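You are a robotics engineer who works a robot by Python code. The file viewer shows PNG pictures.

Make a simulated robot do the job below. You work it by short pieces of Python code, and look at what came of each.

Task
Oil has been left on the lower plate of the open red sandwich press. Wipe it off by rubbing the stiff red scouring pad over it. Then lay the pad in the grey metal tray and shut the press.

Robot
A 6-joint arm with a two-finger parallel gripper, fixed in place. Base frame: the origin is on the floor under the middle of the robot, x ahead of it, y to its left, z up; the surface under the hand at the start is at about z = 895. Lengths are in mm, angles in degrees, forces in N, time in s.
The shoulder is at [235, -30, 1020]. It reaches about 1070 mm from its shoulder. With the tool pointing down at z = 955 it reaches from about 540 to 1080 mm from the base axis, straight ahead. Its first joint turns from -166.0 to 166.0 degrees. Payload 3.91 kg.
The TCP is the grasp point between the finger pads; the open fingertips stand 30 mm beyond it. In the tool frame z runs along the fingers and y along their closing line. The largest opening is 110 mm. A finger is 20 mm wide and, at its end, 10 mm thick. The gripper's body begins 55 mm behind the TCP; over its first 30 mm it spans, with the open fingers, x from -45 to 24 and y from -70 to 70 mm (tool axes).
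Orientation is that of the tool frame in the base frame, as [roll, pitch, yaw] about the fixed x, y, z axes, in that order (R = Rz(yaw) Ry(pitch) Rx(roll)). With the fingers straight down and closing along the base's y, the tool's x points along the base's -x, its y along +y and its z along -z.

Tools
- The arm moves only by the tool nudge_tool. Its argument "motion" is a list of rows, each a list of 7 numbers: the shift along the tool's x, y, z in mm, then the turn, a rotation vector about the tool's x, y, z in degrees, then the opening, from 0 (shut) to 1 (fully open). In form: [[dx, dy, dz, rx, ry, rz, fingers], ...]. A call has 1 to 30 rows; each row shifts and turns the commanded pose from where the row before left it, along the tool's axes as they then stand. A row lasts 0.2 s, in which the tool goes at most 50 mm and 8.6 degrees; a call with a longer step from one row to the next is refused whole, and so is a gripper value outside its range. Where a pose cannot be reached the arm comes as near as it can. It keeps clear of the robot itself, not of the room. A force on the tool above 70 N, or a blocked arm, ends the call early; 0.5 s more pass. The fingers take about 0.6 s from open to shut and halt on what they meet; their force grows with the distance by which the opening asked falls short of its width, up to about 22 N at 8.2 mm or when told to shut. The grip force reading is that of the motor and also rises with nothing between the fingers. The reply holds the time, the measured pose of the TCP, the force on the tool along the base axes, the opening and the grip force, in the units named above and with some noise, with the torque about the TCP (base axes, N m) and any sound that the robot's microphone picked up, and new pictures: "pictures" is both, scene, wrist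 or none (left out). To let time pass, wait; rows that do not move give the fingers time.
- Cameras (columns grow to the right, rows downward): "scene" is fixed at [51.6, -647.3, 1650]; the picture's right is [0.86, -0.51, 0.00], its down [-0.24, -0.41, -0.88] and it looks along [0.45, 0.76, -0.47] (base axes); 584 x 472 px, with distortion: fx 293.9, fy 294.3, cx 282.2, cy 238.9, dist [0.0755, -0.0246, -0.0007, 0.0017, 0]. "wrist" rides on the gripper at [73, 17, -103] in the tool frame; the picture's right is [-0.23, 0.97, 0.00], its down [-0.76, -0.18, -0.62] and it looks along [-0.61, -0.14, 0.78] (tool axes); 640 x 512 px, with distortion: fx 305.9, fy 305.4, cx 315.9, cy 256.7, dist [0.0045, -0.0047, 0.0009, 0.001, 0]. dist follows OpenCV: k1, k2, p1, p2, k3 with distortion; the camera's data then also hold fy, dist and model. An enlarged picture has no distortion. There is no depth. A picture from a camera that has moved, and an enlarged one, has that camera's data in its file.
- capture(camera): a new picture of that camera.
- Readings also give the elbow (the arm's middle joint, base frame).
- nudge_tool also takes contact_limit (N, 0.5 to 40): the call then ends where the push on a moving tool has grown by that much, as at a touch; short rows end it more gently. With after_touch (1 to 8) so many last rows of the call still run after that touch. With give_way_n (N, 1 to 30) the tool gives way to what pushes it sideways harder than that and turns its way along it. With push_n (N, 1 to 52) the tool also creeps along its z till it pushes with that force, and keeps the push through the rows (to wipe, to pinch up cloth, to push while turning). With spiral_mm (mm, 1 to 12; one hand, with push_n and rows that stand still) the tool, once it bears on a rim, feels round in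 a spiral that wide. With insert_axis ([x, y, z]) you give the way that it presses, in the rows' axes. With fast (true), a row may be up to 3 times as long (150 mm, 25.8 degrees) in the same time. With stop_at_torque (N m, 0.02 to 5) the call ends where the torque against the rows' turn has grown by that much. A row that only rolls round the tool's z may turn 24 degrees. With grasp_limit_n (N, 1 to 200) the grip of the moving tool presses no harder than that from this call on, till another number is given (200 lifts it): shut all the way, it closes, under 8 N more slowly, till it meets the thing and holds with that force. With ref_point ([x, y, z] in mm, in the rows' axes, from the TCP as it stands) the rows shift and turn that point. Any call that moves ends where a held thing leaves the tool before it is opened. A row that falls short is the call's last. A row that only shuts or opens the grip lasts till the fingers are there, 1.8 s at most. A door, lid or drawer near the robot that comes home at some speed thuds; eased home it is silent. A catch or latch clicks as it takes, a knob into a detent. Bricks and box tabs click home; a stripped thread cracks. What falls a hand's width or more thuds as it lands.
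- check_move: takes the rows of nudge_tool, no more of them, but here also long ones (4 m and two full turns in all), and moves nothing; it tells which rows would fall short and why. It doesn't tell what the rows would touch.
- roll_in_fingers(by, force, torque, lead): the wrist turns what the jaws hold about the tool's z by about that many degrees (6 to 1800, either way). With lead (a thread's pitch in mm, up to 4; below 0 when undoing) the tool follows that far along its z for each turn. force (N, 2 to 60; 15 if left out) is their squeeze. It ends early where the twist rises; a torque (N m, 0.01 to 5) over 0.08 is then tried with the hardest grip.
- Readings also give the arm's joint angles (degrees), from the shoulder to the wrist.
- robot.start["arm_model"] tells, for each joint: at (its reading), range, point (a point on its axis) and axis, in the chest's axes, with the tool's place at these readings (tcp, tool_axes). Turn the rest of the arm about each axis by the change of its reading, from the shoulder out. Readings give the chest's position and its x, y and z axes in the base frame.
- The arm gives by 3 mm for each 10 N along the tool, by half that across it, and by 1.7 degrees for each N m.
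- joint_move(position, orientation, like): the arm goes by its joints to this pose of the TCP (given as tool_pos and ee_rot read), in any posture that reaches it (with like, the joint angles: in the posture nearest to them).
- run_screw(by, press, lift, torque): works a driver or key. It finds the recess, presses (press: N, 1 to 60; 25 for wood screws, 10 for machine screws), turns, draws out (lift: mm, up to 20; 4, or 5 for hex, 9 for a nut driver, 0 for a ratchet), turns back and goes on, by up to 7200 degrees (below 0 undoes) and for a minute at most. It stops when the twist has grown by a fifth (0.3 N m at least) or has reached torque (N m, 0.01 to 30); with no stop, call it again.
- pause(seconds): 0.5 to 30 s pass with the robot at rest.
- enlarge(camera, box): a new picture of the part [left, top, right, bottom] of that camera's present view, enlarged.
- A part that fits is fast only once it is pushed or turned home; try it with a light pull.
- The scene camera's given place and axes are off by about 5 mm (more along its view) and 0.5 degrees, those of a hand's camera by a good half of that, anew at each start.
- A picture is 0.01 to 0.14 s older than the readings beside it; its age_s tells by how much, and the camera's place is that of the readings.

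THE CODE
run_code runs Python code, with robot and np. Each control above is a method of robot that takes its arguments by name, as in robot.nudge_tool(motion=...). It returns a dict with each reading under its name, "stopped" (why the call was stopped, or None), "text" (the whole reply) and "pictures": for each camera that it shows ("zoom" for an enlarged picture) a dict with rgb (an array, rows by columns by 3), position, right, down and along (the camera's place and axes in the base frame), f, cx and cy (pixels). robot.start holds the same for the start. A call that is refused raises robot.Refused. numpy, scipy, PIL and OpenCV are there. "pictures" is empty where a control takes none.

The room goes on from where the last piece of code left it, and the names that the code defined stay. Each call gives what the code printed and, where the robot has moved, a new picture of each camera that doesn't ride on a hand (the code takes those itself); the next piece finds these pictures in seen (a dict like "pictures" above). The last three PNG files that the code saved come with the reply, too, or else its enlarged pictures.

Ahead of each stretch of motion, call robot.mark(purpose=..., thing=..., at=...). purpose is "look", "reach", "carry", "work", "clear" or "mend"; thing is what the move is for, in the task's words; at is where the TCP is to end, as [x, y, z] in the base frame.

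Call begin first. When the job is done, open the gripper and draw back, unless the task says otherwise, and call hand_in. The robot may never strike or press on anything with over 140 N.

Request:
begin()

```text
The code runs in /workdir/runs/start0.
clock: 0.0
tool_pos: [521.3, 185.1, 1452.0]
ee_rot: [-180.0, 0.2, 180.0]
contact_force: [0.3, 0.3, -0.2]
torque: [-0.01, 0.01, -0.01]
opening: 110.0
grasp_force: 0.1
joint angles: [-36.8, -8.3, 0.0, 75.4, -0.1, 112.9, 36.7]
elbow: [217.6, -44.7, 1451.6]
chest position: [235.4, -0.6, 1019.2]
chest axes: [[1.0, -0.0002, -0.0001], [0.0002, 1.0, 0.0], [0.0001, 0.0, 1.0]]
at 0 s; pictures: scene
```

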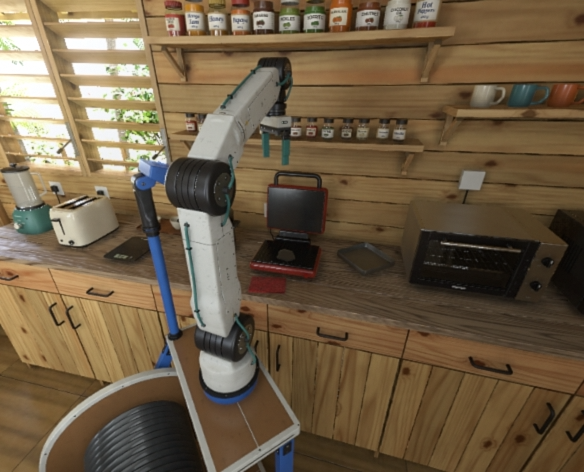

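```python
from PIL import Image
import cv2
print(robot.start.keys())
print(robot.start['arm_model'])
def save(p,name,s=1):
    im=Image.fromarray(p['rgb'].astype(np.uint8))
    if s!=1: im=im.resize((int(im.width*s),int(im.height*s)),Image.LANCZOS)
    im.save(name)
r=robot.capture(camera='wrist'); w0=r['pictures']['wrist']; save(w0,'w0.png',2)
print({k:v for k,v in w0.items() if k!='rgb'})
r=robot.enlarge(camera='scene',box=[230,160,410,305]); z0=r['pictures']['zoom']; save(z0,'z0.png'); print(z0['rgb'].shape)
print({k:v for k,v in z0.items() if k!='rgb'})
print(r['text'])
```

```text
dict_keys(['stopped', 'text', 'clock', 'tool_pos', 'ee_rot', 'contact_force', 'torque', 'opening', 'grasp_force', 'joint angles', 'elbow', 'chest position', 'chest axes', 'pictures', 'arm_model'])
{'at': [-36.81, -8.34, 0.0, 75.36, -0.13, 112.87, 36.73], 'range': [[-164.0, 164.0], [-84.0, 118.0], [0.0, 0.0], [2.0, 147.0], [-164.0, 164.0], [-115.0, 115.0], [-172.0, 172.0]], 'point': [[-0.1, -30.0, -149.9], [-0.1, -30.0, 0.1], [-15.1, -41.2, 127.7], [-17.2, -42.8, 431.6], [71.2, 23.4, 523.4], [286.8, 184.7, 637.6], [287.0, 184.6, 567.6]], 'axis': [[0.0001, 0.0, -1.0], [-0.5992, 0.8006, 0.0], [0.0, 0.0, 0.0], [-0.5992, 0.8006, 0.0], [0.7371, 0.5516, 0.3905], [-0.5985, 0.8011, -0.0021], [0.0028, -0.0005, -1.0]], 'slides': [False, False, False, False, False, False, False], 'tcp': [287.3, 184.6, 432.6], 'tool_axes': [[-1.0, -0.0005, -0.0028], [-0.0005, 1.0, -0.0005], [0.0028, -0.0005, -1.0]]}
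{'position': array([ 448.2,  202. , 1554.2]), 'right': array([ 2.279e-01,  9.737e-01, -5.000e-04]), 'down': array([ 0.7603, -0.1776,  0.6248]), 'along': array([ 0.6082, -0.1428, -0.7808]), 'f': 305.9, 'cx': 315.9, 'cy': 256.7, 'fy': 305.4, 'dist': array([ 0.0045, -0.0047,  0.0009,  0.001 ,  0.    ]), 'model': 'radial', 'age_s': 0.016}
(475, 584, 3)
{'position': array([  51.6, -647.3, 1650. ]), 'right': array([ 0.861 , -0.5086,  0.    ]), 'down': array([-0.2406, -0.4074, -0.881 ]), 'along': array([ 0.4481,  0.7585, -0.4731]), 'f': 964.5, 'cx': 170.9, 'cy': 257.9, 'age_s': 0.023}
3.28 times; it has an f, cx and cy of its own
at 0 s; pictures: w0.png, z0.png
```

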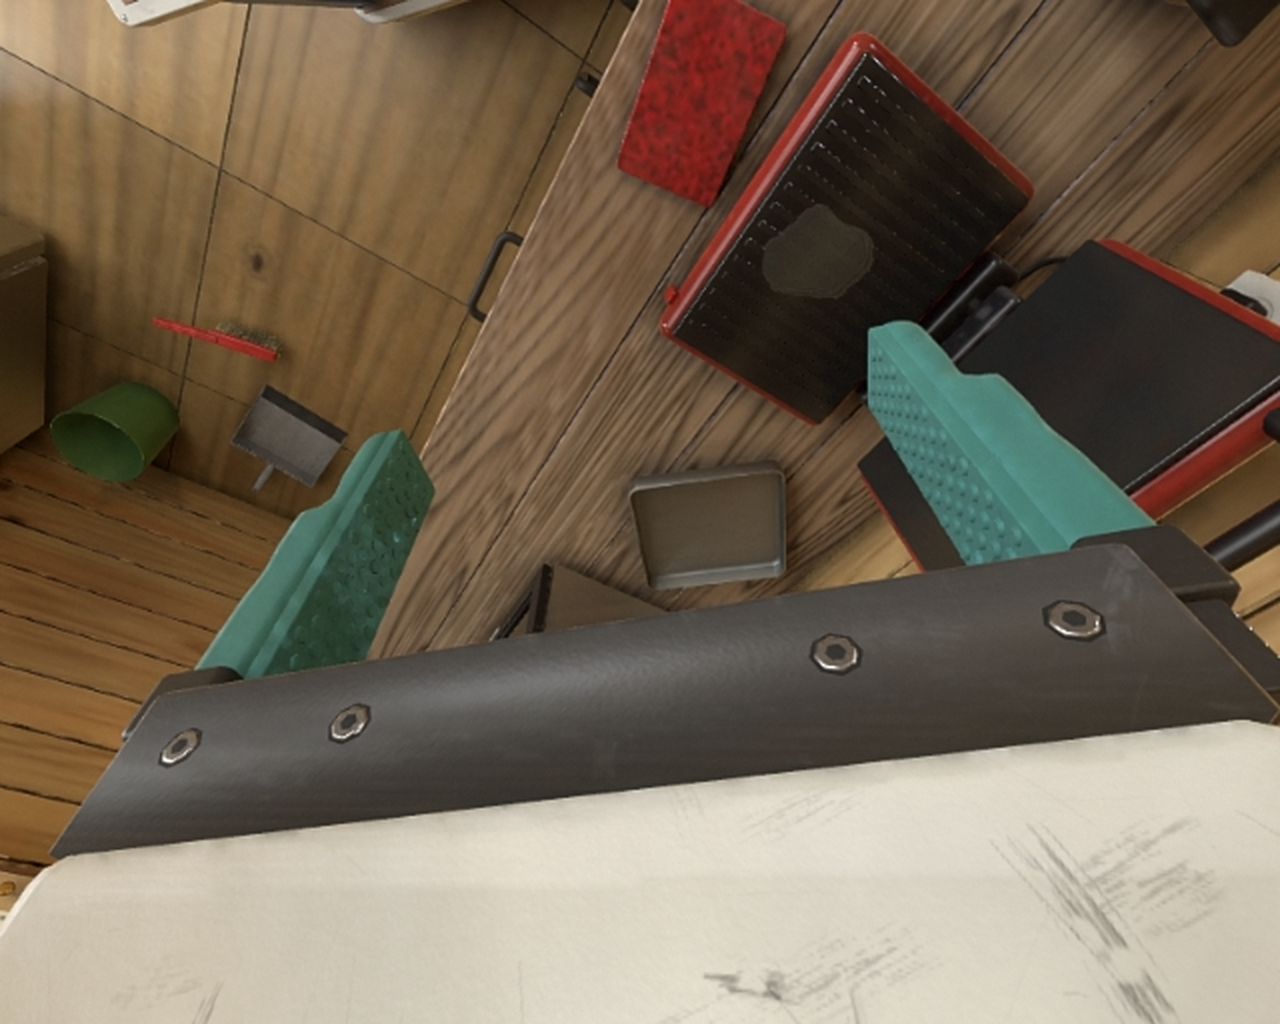

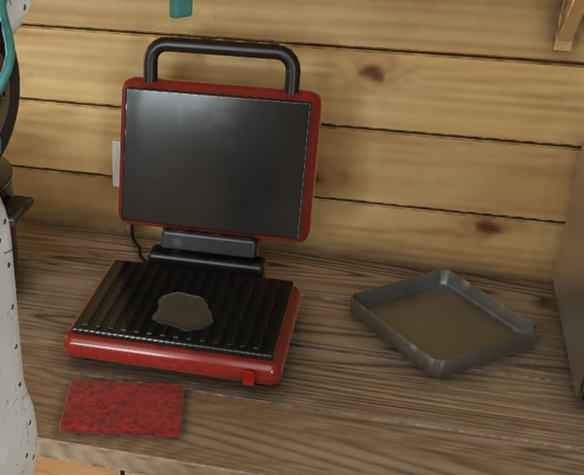

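```python
def zoom(cam,box,name,s=2):
    r=robot.enlarge(camera=cam,box=box); z=r['pictures']['zoom']; save(z,name,s); print(name,z['rgb'].shape,z['f'],z['cx'],z['cy']); return z
zs1=zoom('scene',[238,222,334,300],'zs1.png')
zs2=zoom('scene',[250,163,346,241],'zs2.png')
zw1=zoom('wrist',[295,0,545,200+20],'zw1.png')
```

```text
zs1.png (475, 584, 3) 1792.5 269.4 103.1
zs2.png (475, 584, 3) 1794.0 196.5 460.8
zw1.png (512, 640, 3) 708.2 79.1 597.0
at 0 s; pictures: zs1.png, zs2.png, zw1.png
```

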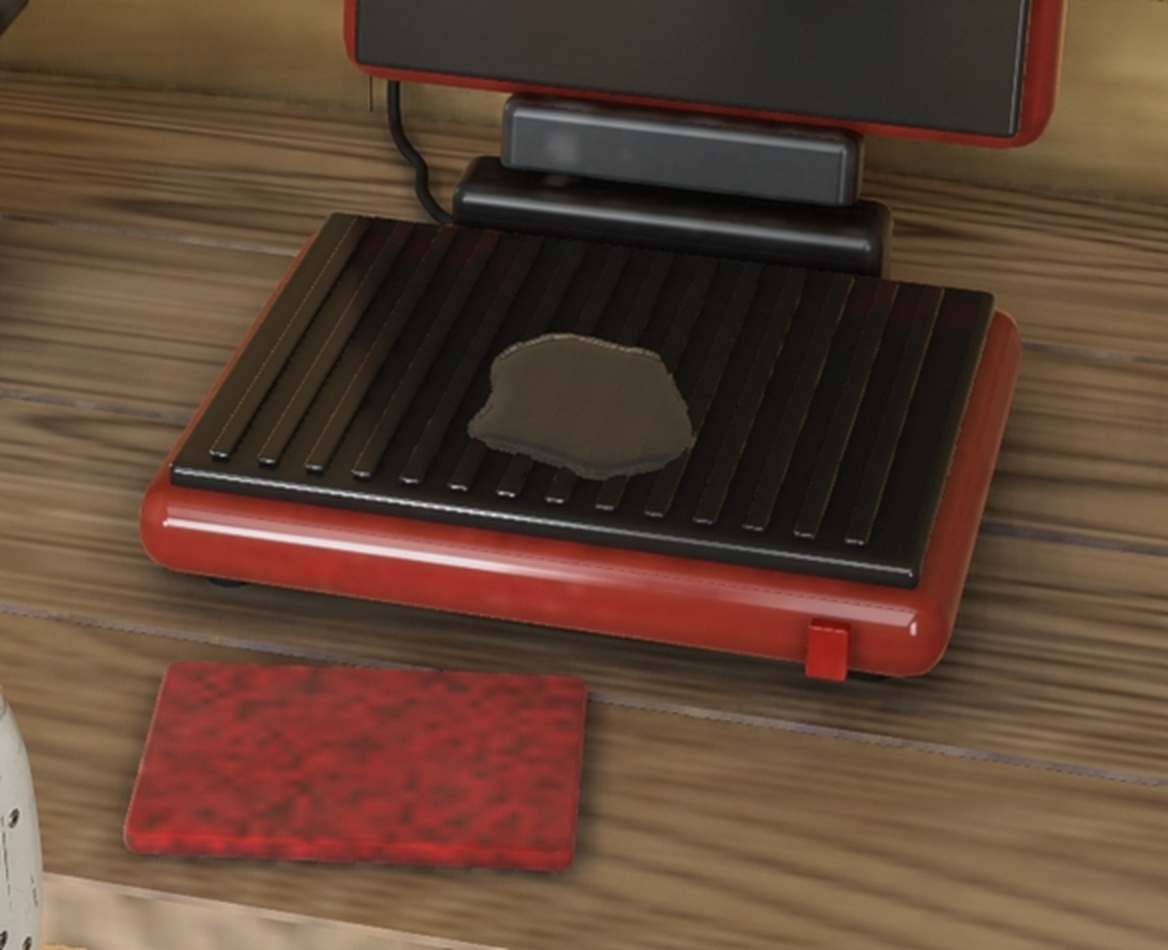

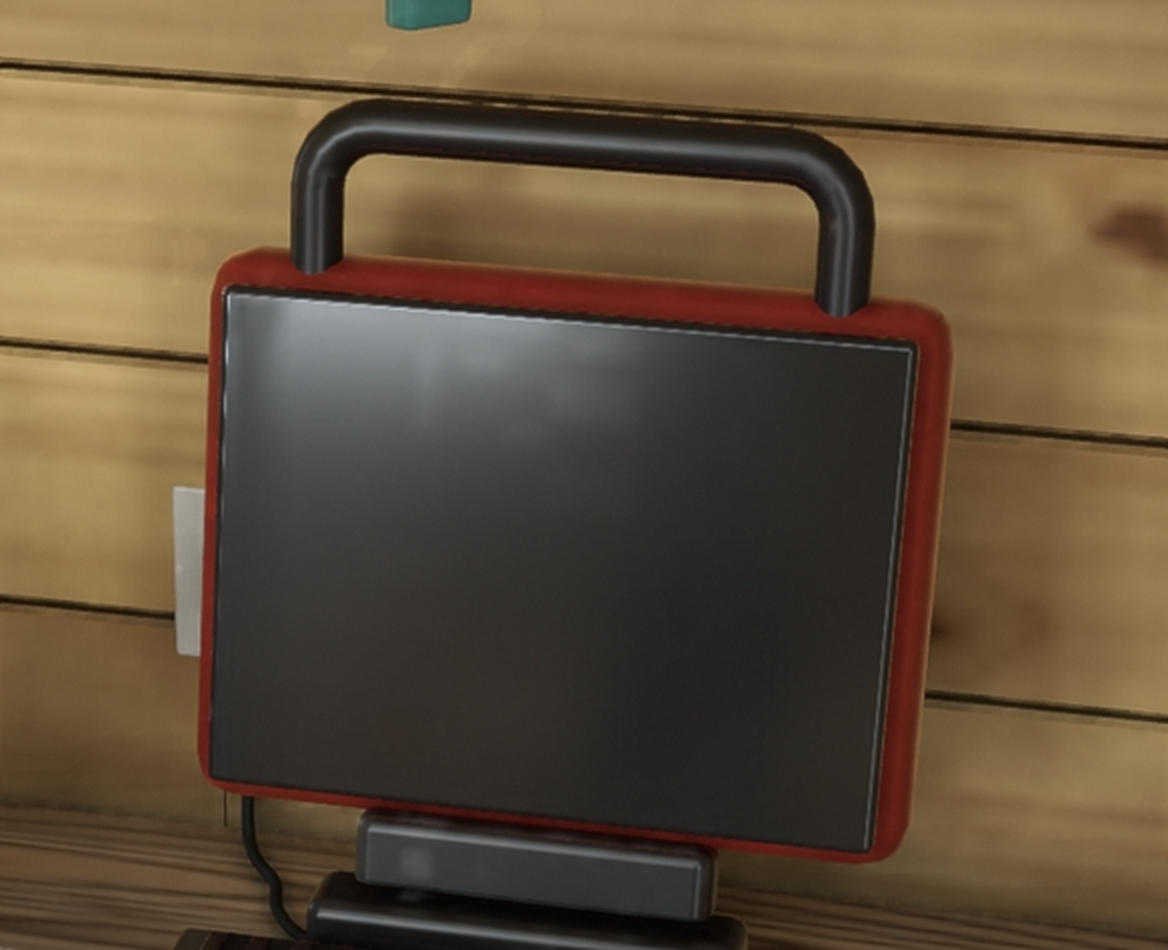

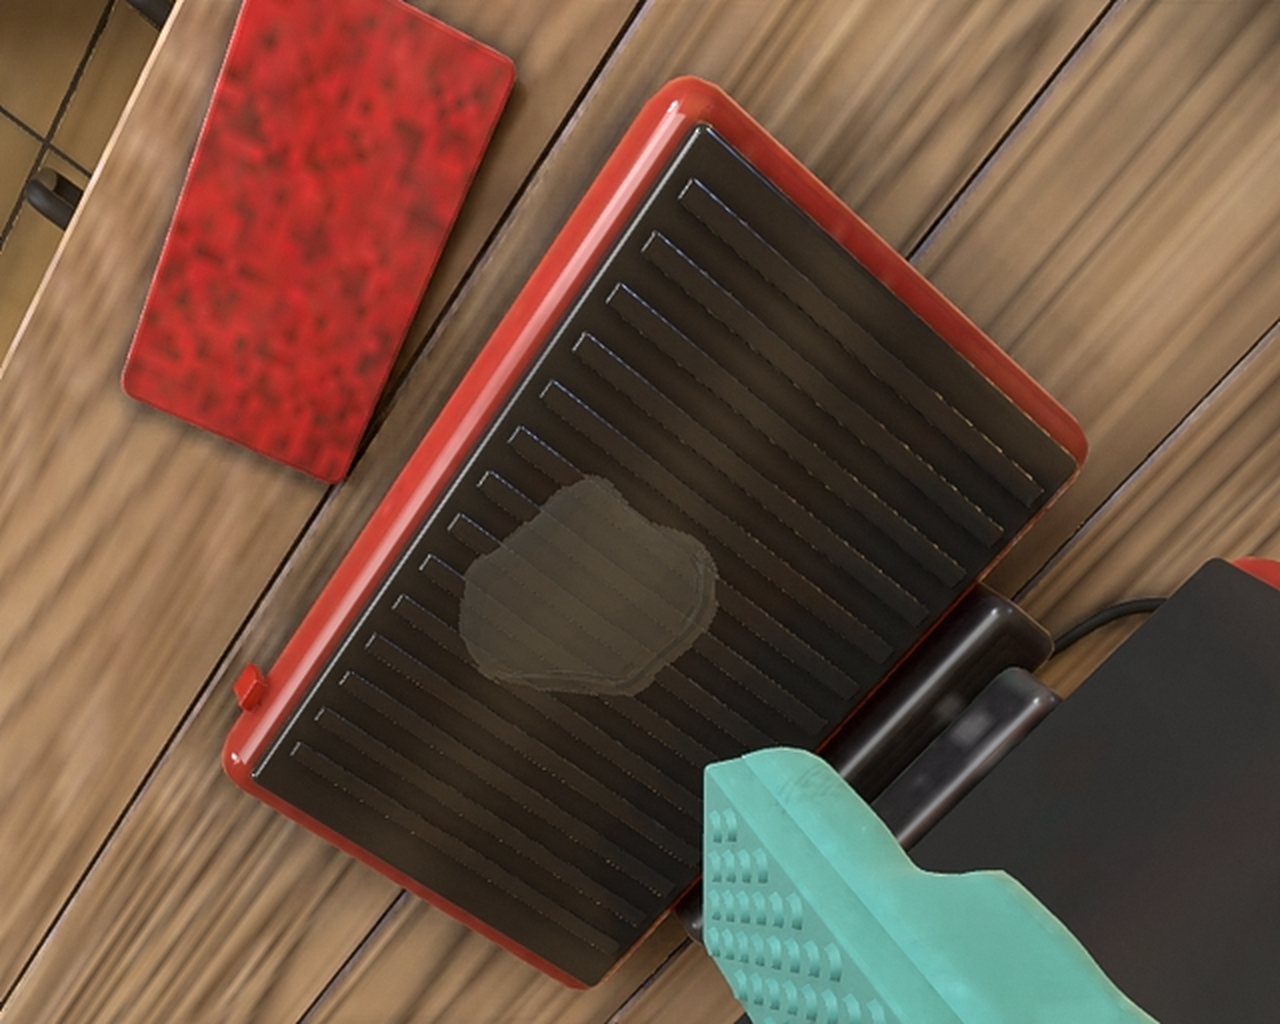

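```python
np.set_printoptions(precision=1,suppress=True)
def ray(p,u,v,s=2):
    u=(u+0.5)/s-0.5; v=(v+0.5)/s-0.5
    fy=p.get('fy',p['f'])
    if p.get('dist') is not None:
        K=np.array([[p['f'],0,p['cx']],[0,fy,p['cy']],[0,0,1]])
        x,y=cv2.undistortPoints(np.array([[[u,v]]],float),K,np.array(p['dist'],float))[0,0]
    else:
        x=(u-p['cx'])/p['f']; y=(v-p['cy'])/fy
    d=np.array(p['along'])+x*np.array(p['right'])+y*np.array(p['down'])
    return np.array(p['position'],float),d/np.linalg.norm(d)
def tri(*rays):
    A=np.zeros((3,3));b=np.zeros(3)
    for o,d in rays:
        M=np.eye(3)-np.outer(d,d);A+=M;b+=M@o
    X=np.linalg.solve(A,b)
    return X,[round(float(np.linalg.norm(np.cross(X-o,d))),1) for o,d in rays]
def onz(r,z):
    o,d=r; return o+d*(z-o[2])/d[2]
def proj(p,X,s=2):
    d=np.array(X,float)-p['position']; x=d@p['right']/(d@p['along']); y=d@p['down']/(d@p['along'])
    if p.get('dist') is not None:
        k1,k2,p1,p2,k3=p['dist']; r2=x*x+y*y; g=1+k1*r2+k2*r2*r2
        x,y=x*g+2*p1*x*y+p2*(r2+2*x*x), y*g+p1*(r2+2*y*y)+2*p2*x*y
    return np.array([(p['f']*x+p['cx']+0.5)*s-0.5,(p.get('fy',p['f'])*y+p['cy']+0.5)*s-0.5])
C={'pFL':((172,465),(703,124)),'pFR':((917,573),(255,776)),'pRL':((331,213),(1078,465)),'pRR':((994,294),(590,987)),
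'padRL':((168,660),(517,62)),'padRR':((588,678),(340,487)),'padFR':((575,850),(120,388)),'rib1':((220,456),(686,188)),'rib14':((855,541),(295,750))}
P={}
for k,(a,b) in C.items():
    X,e=tri(ray(zs1,*a),ray(zw1,*b)); P[k]=X; print(k,X,e)
zs3=zoom('scene',[322,222,412,295],'zs3.png')
zw2=zoom('wrist',[295,210,415,306],'zw2.png')
zw3=zoom('wrist',[410,100,640,300],'zw3.png')
```

```text
pFL [505.2 381.4 942.7] [2.3, 2.3]
pFR [700.1 187.2 941.6] [1.3, 1.3]
pRL [647.3 525.1 942.7] [3.2, 3.2]
pRR [840.4 327.9 945.5] [2.5, 2.5]
padRL [476.  328.7 898.3] [2.1, 2.1]
padRR [601.3 245.2 896.7] [2.0, 2.0]
padFR [545.  162.9 898.1] [0.8, 0.8]
rib1 [522.  375.1 944.7] [2.5, 2.5]
rib14 [688.5 207.  948.1] [2.6, 2.6]
zs3.png (475, 584, 3) 1920.4 -255.0 110.0
zw2.png (512, 640, 3) 1628.2 112.2 249.2
zw3.png (512, 640, 3) 779.6 -193.3 401.5
at 0 s; pictures: zs3.png, zw2.png, zw3.png
```

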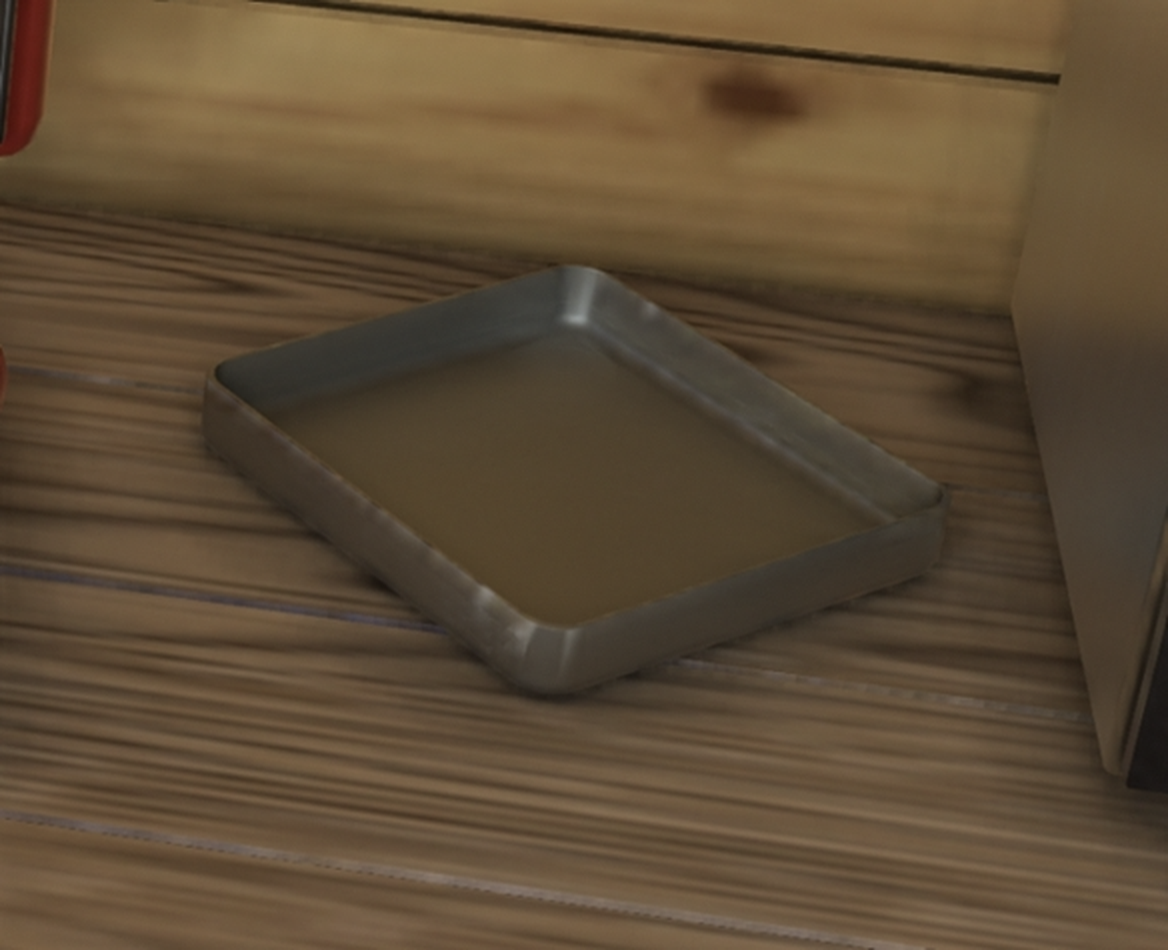

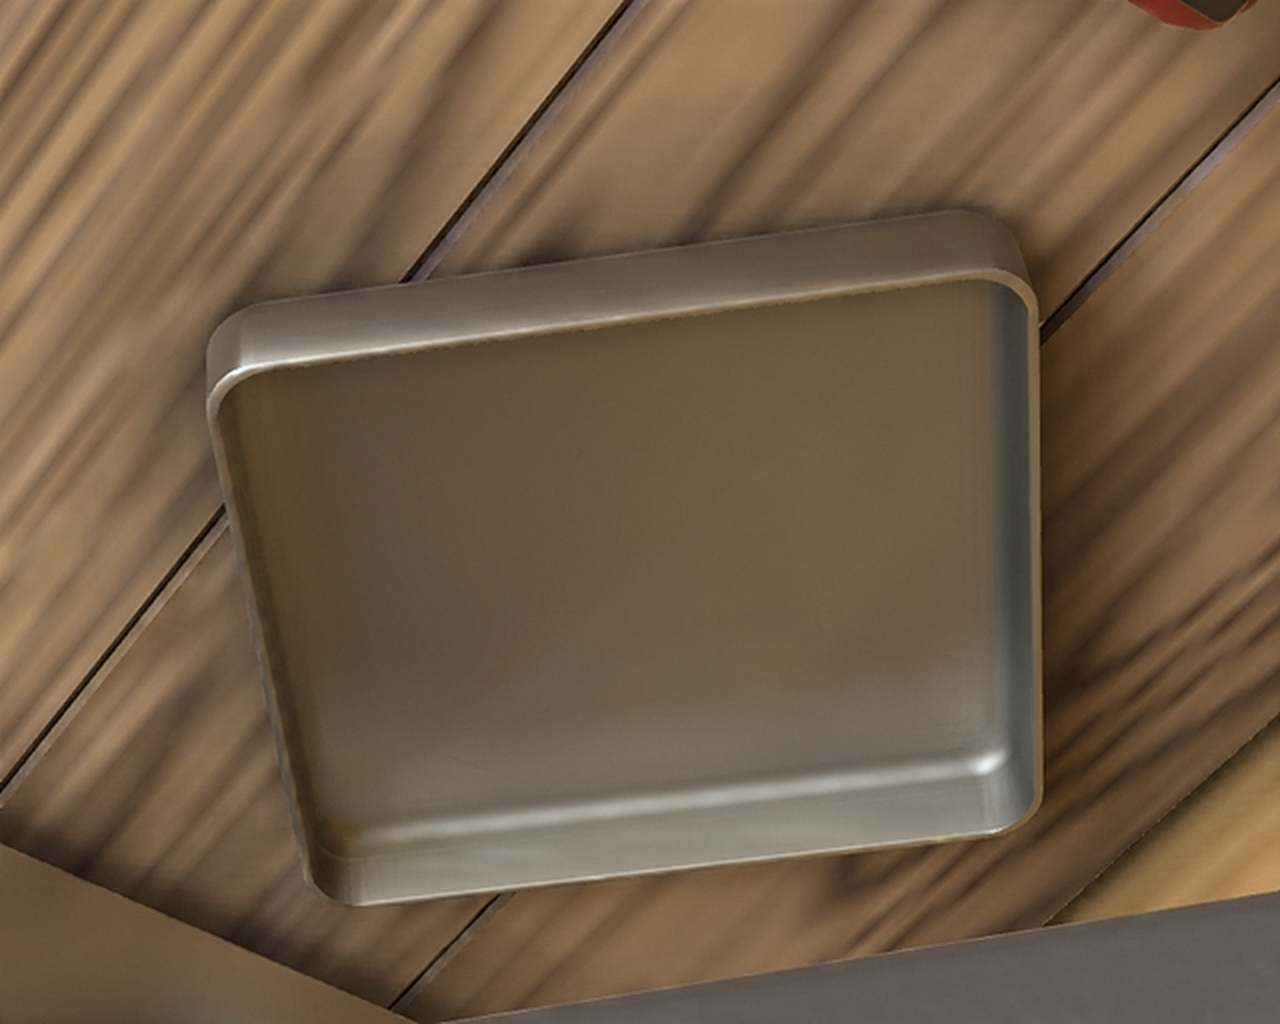

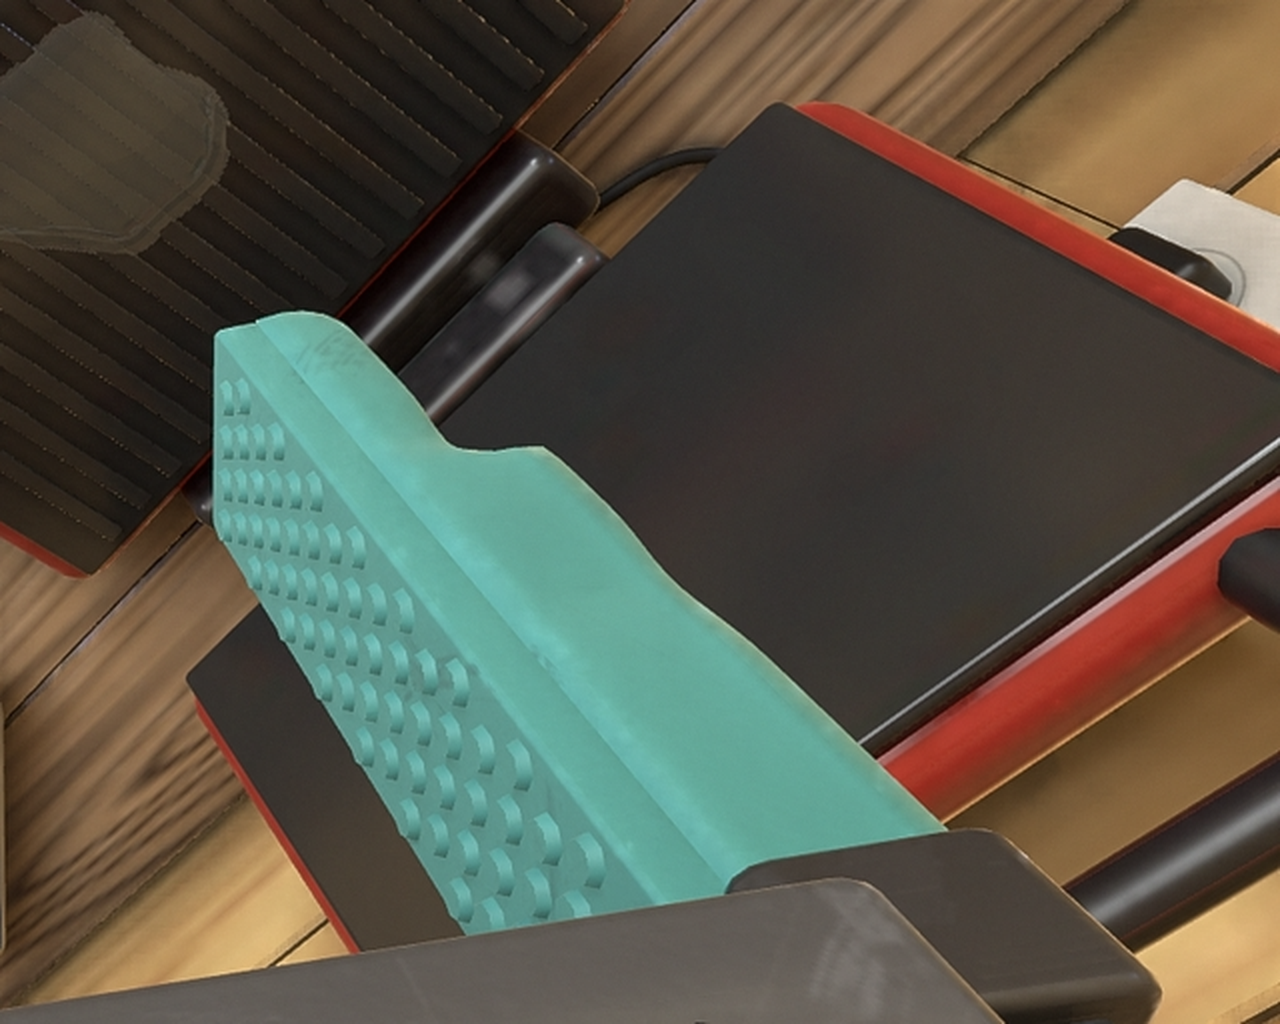

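```python
for k,a,b in [('tL',(211,372),(1026,283)),('tB',(578,265),(1030,826)),('tR',(947,497),(320,898)),('tF',(549,627),(218,381))]:
    X,e=tri(ray(zs3,*a),ray(zw2,*b)); P[k]=X; print(k,X,e)
print('tray bottom F',tri(ray(zs3,549,695),ray(zw2,218,322)))
for k,a,b in [('lidBL',(209,779),(778,101)),('lidBR',(872,853),(186,679))]:
    X,e=tri(ray(zs2,*a),ray(zw3,*b)); P[k]=X; print(k,X,e)
print('link L',tri(ray(zs1,503,163),ray(zw3,553,223)))
U=(P['pFR']-P['pFL']+P['pRR']-P['pRL']);U[2]=0;U/=np.linalg.norm(U)
V=np.array([-U[1],U[0],0]); print(U*100,V*100,np.degrees(np.arctan2(V[1],V[0])))
O=(P['pFR']+P['pFL']+P['pRR']+P['pRL'])/4; print('O',O)
def L(X): d=np.array(X)-O; return np.array([d@U,d@V,X[2]])
for k in P: print(k,L(P[k]))
oilw=[(590,477),(615,484),(650,522),(700,540),(719,575),(712,625),(670,665),(635,695),(560,692),(500,685),(470,660),(460,620),(468,570),(520,530),(560,488)]
oil=np.array([onz(ray(zw1,*q),946) for q in oilw]); print(np.array([L(x) for x in oil]))
oils=[(470,428),(492,395),(495,355),(560,333),(655,353),(690,410),(695,440),(660,468),(600,478),(520,455)]
print(np.array([L(onz(ray(zs1,*q),946)) for q in oils]))
def onU(r,u):
    o,d=r; return o+d*(u-(o-O)@U)/(d@U)
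for nm,q,u in [('lidTL',(226,287),-138),('lidTR',(917,345),138),('lidBL',(209,779),-138),('lidBR',(872,853),138)]:
    print(nm,L(onU(ray(zs2,*q),u)))
print(np.linalg.norm(P['tL']-P['tB']),np.linalg.norm(P['tB']-P['tR']),np.linalg.norm(P['tR']-P['tF']),np.linalg.norm(P['tF']-P['tL']))
zs4=zoom('scene',[170,20,470,262],'zs4.png')
zs5=zoom('scene',[243,266,293,306],'zs5.png')
zw4=zoom('wrist',[290,0,430,112],'zw4.png')
```

```text
tL [920.3 286.5 917.8] [2.4, 2.4]
tB [1095.1  273.   922.3] [3.6, 3.6]
tR [1080.9   80.5  922.7] [1.6, 1.6]
tF [903.4  93.6 921.1] [1.7, 1.7]
tray bottom F (array([907. ,  92.6, 892.3]), [1.2, 1.2])
lidBL [675.3 554.  992.8] [3.3, 3.3]
lidBR [869.5 356.1 995.6] [2.5, 2.5]
link L (array([716.9, 502.6, 958.2]), [3.2, 3.2])
[ 70.4 -71.    0. ] [71.  70.4  0. ] 44.75254484941052
O [673.2 355.4 943.1]
pFL [-136.8 -101.   942.7]
pFR [138.3 -99.4 941.6]
pRL [-138.8  101.   942.7]
pRR [137.2  99.4 945.5]
padRL [-119.9 -158.9  898.3]
padRR [  27.6 -128.7  896.7]
padFR [  46.4 -226.6  898.1]
rib1 [-120.5  -93.5  944.7]
rib14 [116.1 -93.6 948.1]
tL [222.9 127.  917.8]
tB [355.5 241.6 922.3]
tR [482.2  96.  922.7]
tF [348.  -20.9 921.1]
lidBL [-139.5  141.3  992.8]
lidBR [137.7 139.9 995.6]
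[[-31.3 -57.7 946. ]
 [-34.6 -47.6 946. ]
 [-31.8 -26.1 946. ]
 [-37.5  -4.3 946. ]
 [-32.   12.  946. ]
 [-16.4  24.2 946. ]
 [  4.8  21.2 946. ]
 [ 22.   17.7 946. ]
 [ 38.2 -10.5 946. ]
 [ 49.5 -34.2 946. ]
 [ 48.2 -51.8 946. ]
 [ 37.7 -65.9 946. ]
 [ 20.8 -75.8 946. ]
 [ -2.  -68.  946. ]
 [-22.1 -64.9 946. ]]
[[-38.5 -54.2 946. ]
 [-36.9 -29.3 946. ]
 [-43.6  -0.4 946. ]
 [-23.5  22.2 946. ]
 [ 15.7  16.7 946. ]
 [ 37.9 -21.  946. ]
 [ 44.3 -41.2 946. ]
 [ 36.1 -63.3 946. ]
 [ 16.5 -75.5 946. ]
 [-15.7 -67.7 946. ]]
lidTL [-138.   164.9 1198.3]
lidTR [ 138.   148.9 1203.8]
lidBL [-138.   126.   999.6]
lidBR [ 138.   117.9 1005. ]
175.33475815986154 193.05487040017462 177.99892331322764 193.73995292595325
zs4.png (475, 584, 3) 584.2 221.1 424.4
zs5.png (475, 584, 3) 3438.0 457.7 -311.2
zw4.png (512, 640, 3) 1390.6 120.4 1170.7
at 0 s; pictures: zs4.png, zs5.png, zw4.png
```

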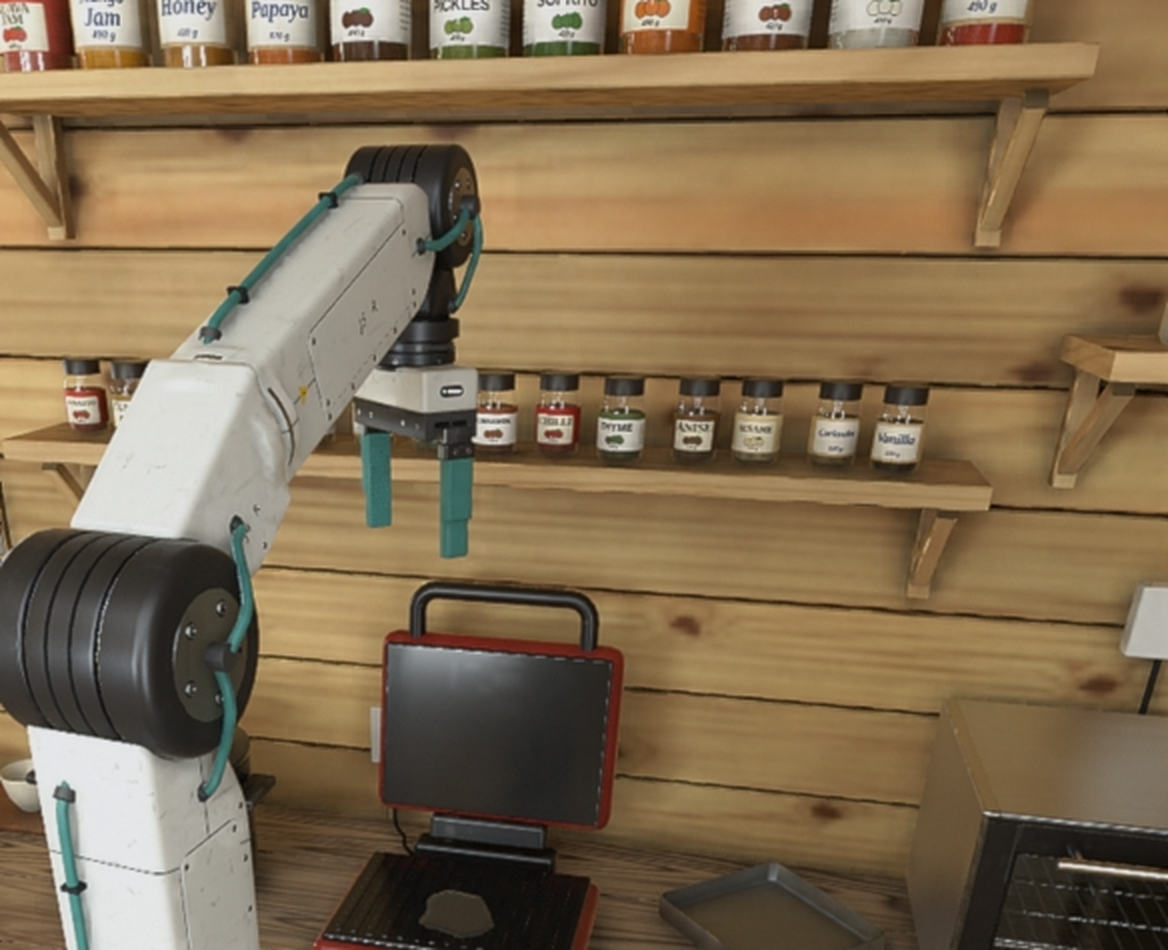

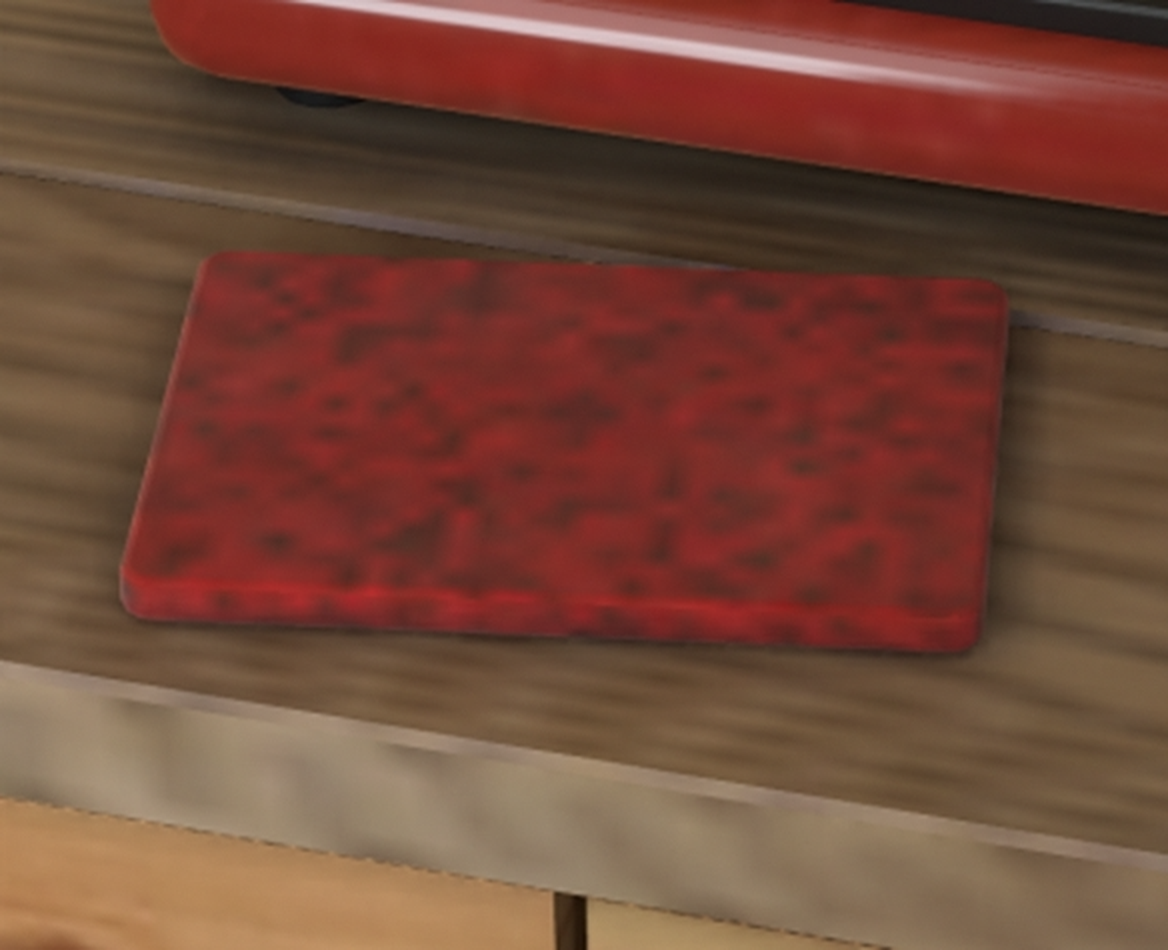

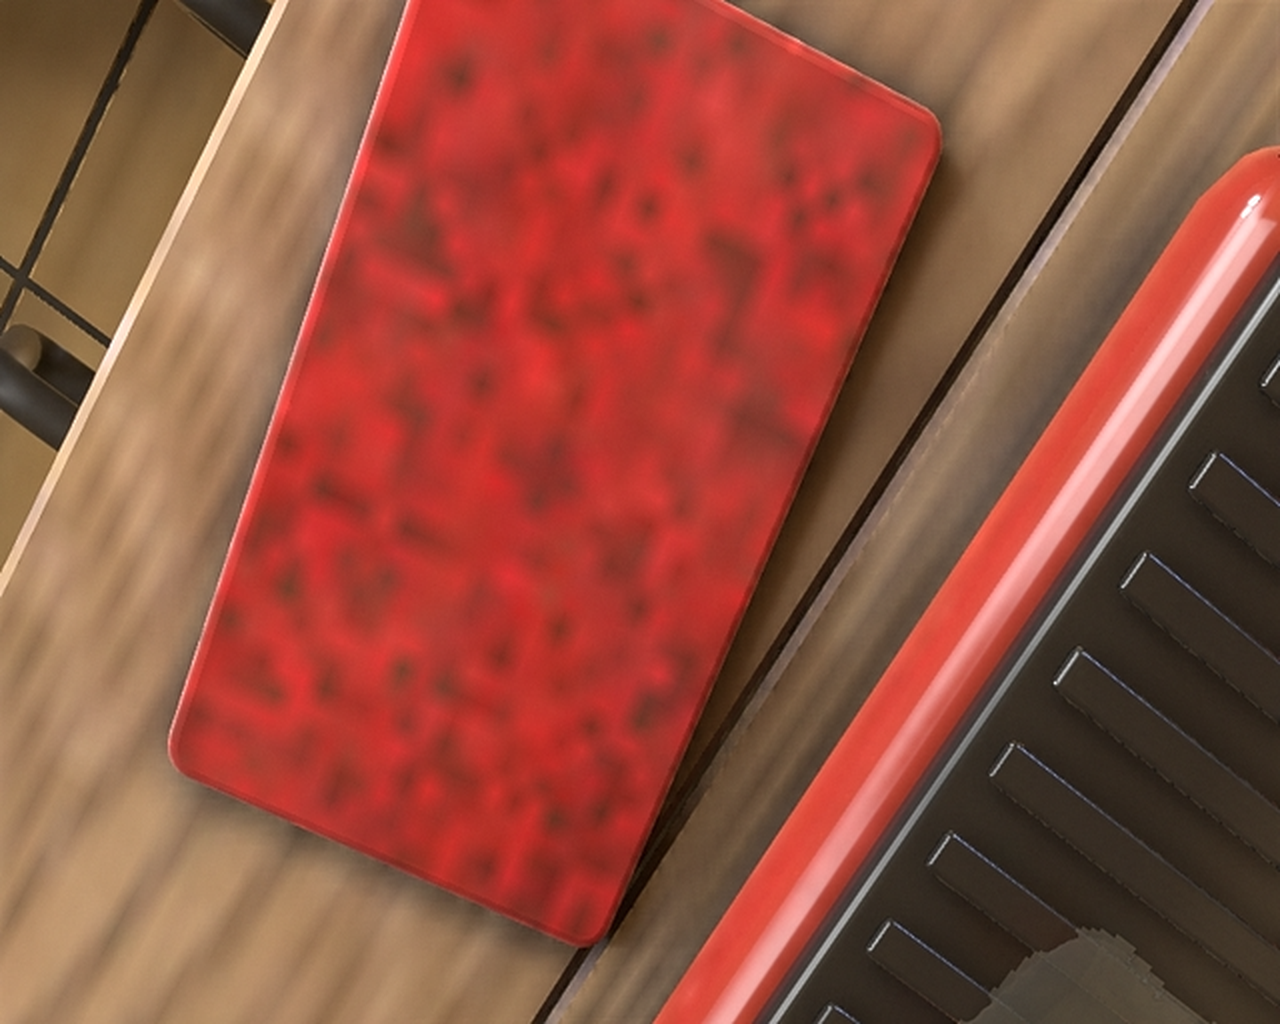

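```python
from scipy.spatial.transform import Rotation as Rot, Slerp
from scipy.interpolate import CubicSpline, PchipInterpolator
Z=np.array([0,0,1.])
last=robot.start
def pose(r): return np.array(r['tool_pos'],float),Rot.from_euler('xyz',r['ee_rot'],degrees=True).as_matrix()
def meas(n=8):
    ps=[];Rs=[]
    for i in range(n):
        r=robot.capture(camera='wrist')
        if 'tool_pos' not in r: return pose(last)
        p,R=pose(r);ps.append(p);Rs.append(R)
    return np.mean(ps,0),Rot.from_matrix(Rs).mean().as_matrix()
def Rdown(ya):
    a=np.radians(ya); y=np.array([np.cos(a),np.sin(a),0]); z=-Z; return np.column_stack([np.cross(y,z),y,z])
def rows_from(p0,R0,seq):
    rows=[];p,R=p0,R0
    for q,Q,g in seq:
        rows.append([*map(float,R.T@(q-p)),*map(float,Rot.from_matrix(R.T@Q).as_rotvec(degrees=True)),float(g)]);p,R=q,Q
    return rows
def ease(n,ramp=3):
    w=np.array([min(1,(i+0.7)/ramp,(n-i-0.3)/ramp) for i in range(n)]); return np.cumsum(w)/w.sum()
def bez(pts,t):
    pts=[np.array(p,float) for p in pts]
    while len(pts)>1: pts=[a*(1-t)+b*t for a,b in zip(pts[:-1],pts[1:])]
    return pts[0]
def curve(pts,R0,R1,g0,g1,step=42,rstep=7.5,rspan=(0,1),gspan=(0,1),ramp=3):
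    T=np.linspace(0,1,400);X=np.array([bez(pts,t) for t in T]);s=np.r_[0,np.cumsum(np.linalg.norm(np.diff(X,axis=0),axis=1))]
    ang=np.degrees(Rot.from_matrix(R0.T@R1).magnitude()); sl=Slerp([0,1],Rot.from_matrix([R0,R1]))
    n=2
    while True:
        e=ease(n,ramp);m=np.diff(np.r_[0,e]).max()
        if m*s[-1]<=step and m*ang/(rspan[1]-rspan[0])<=rstep: break
        n+=1
    f=lambda x,sp: float(np.clip((x-sp[0])/(sp[1]-sp[0]),0,1))
    return [(np.array([np.interp(x*s[-1],s,X[:,k]) for k in range(3)]),sl(f(x,rspan)).as_matrix(),g0+(g1-g0)*f(x,gspan)) for x in e]
def show(r):
    print(r['text'])
# pad from wrist edges
for zt in (898,905):
    e=[onz(ray(zw4,*q),zt) for q in [(405,0),(169,735),(940,150),(608,925),(200,780),(570,940),(725,0),(925,105)]]
    d=e[3]-e[2];d/=np.linalg.norm(d); d2=e[1]-e[0];d2/=np.linalg.norm(d2);d=(d+d2)/2;n=np.array([-d[1],d[0],0])
    a=[(e[0]+e[1])@n/2,(e[2]+e[3])@n/2];b=[(e[4]+e[5])@d/2,(e[6]+e[7])@d/2]
    print(zt,'w',a[1]-a[0],'l',b[0]-b[1],'c',n*np.mean(a)+d*np.mean(b),'ang',np.degrees(np.arctan2(n[1],n[0])))
r=robot.capture(camera='wrist');print(r.keys())
p0,R0=pose(robot.start)
# fingers in the wrist picture
for t in [(10,55,30),(-10,55,30),(10,-55,30),(-10,-55,30)]:
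    print(t,proj(w0,p0+R0@np.array(t)))
seq=curve([p0,[511,245,1200],[511,245,985]],R0,Rdown(56),1,1,step=48,rspan=(0,.85))
print(len(seq));print(robot.check_move(motion=rows_from(p0,R0,seq))['text'])
zf1=zoom('wrist',[160,190,260,270],'zf1.png');zf2=zoom('wrist',[400,140,500,220],'zf2.png')
```

```text
898 w 100.5522702749202 l 150.53776797319819 c [512.3 245.2   0. ] ang 55.737035378375076
905 w 99.47963100042409 l 148.93190943035705 c [511.6 244.7   0. ] ang 55.737035378375076
dict_keys(['stopped', 'text', 'taken', 'pictures'])
(10, 55, 30) [864.2 328.6]
(-10, 55, 30) [864.1 406.5]
(10, -55, 30) [408.9 426.4]
(-10, -55, 30) [442.3 489.6]
13
every row is in reach
zf1.png (512, 640, 3) 1951.4 996.1 426.9
zf2.png (512, 640, 3) 1955.4 -535.6 747.0
at 0 s; pictures: scene, zf1.png, zf2.png
```

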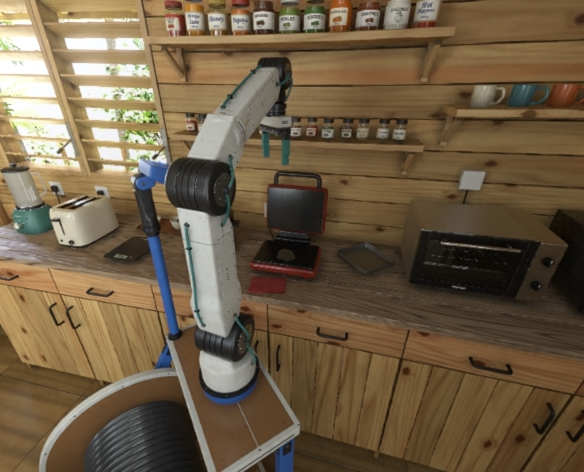

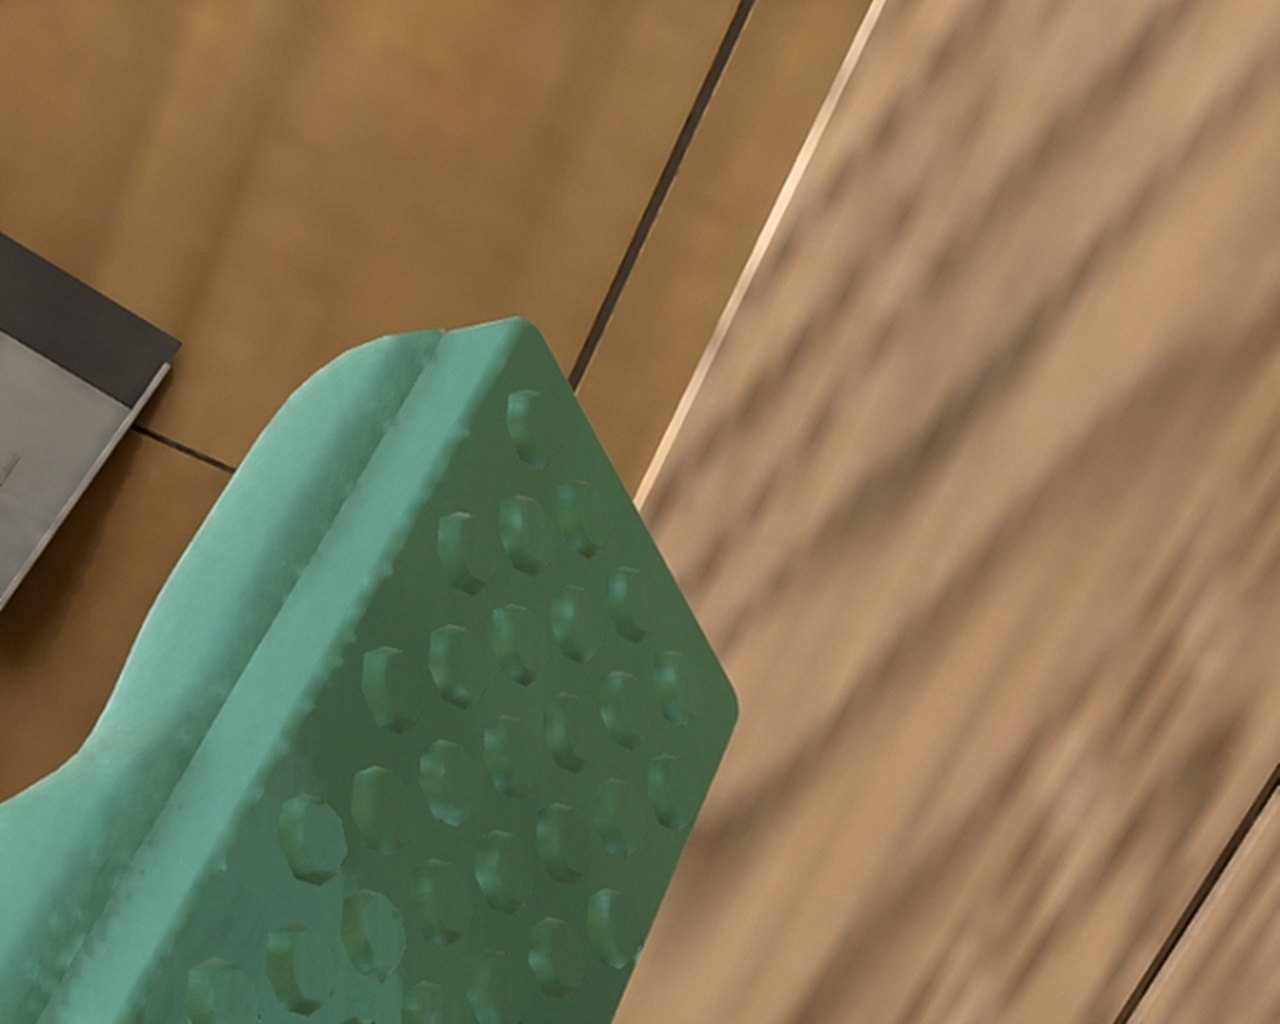

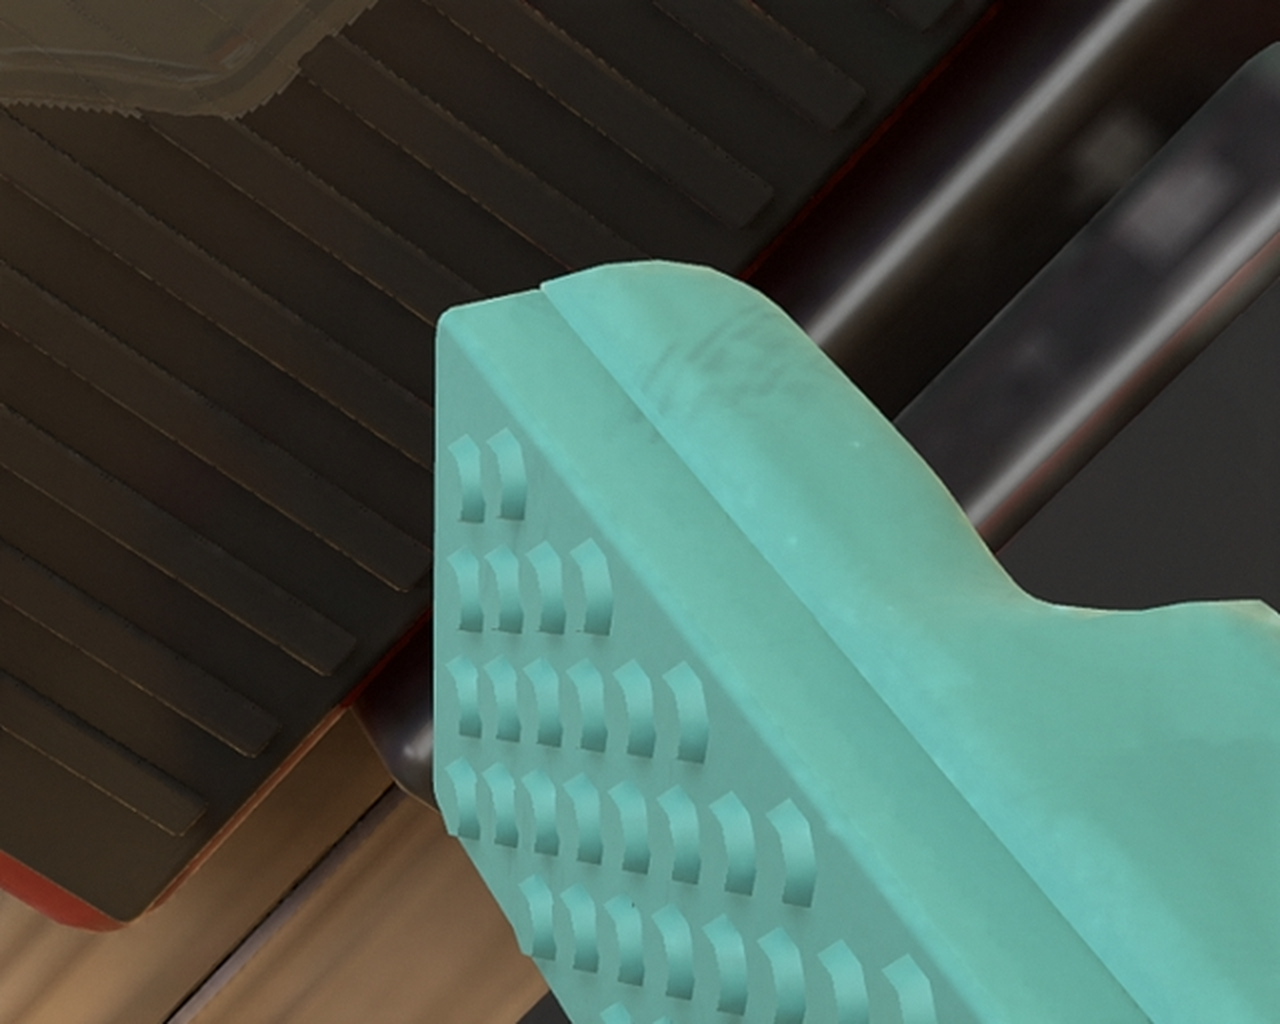

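```python
Rg=Rdown(55.8)
robot.mark(purpose='reach',thing='red scouring pad',at=[512,245,928])
seq=curve([p0,[511.5,244.5,1250],[511.5,244.5,1100],[511.5,244.5,985]],R0,Rg,1,1,step=48,rspan=(0,.85))
r=robot.nudge_tool(motion=rows_from(p0,R0,seq),pictures='wrist');show(r);last=r
w1=r['pictures']['wrist'];save(w1,'w1.png',2)
z11=zoom('wrist',[170,0,470,240],'z11.png')
```

```text
clock: 3.0
tool_pos: [511.5, 243.2, 986.7]
ee_rot: [-179.8, -0.2, 145.8]
contact_force: [0.6, 0.1, 0.9]
torque: [0.0, 0.03, 0.0]
opening: 110.0
grasp_force: 0.0
joint angles: [-44.5, 0.4, 0.0, 131.9, 0.2, 47.8, 78.5]
elbow: [267.6, 1.4, 1450.3]
joints allow a turn about the tool's z of: [90.0, -250.0]
chest position: [235.4, -0.6, 1019.2]
chest axes: [[1.0, 0.0, -0.0001], [0.0, 1.0, 0.0], [0.0001, 0.0, 1.0]]
z11.png (512, 640, 3) 649.2 312.1 547.4
at 3 s; pictures: scene, w1.png, z11.png
```

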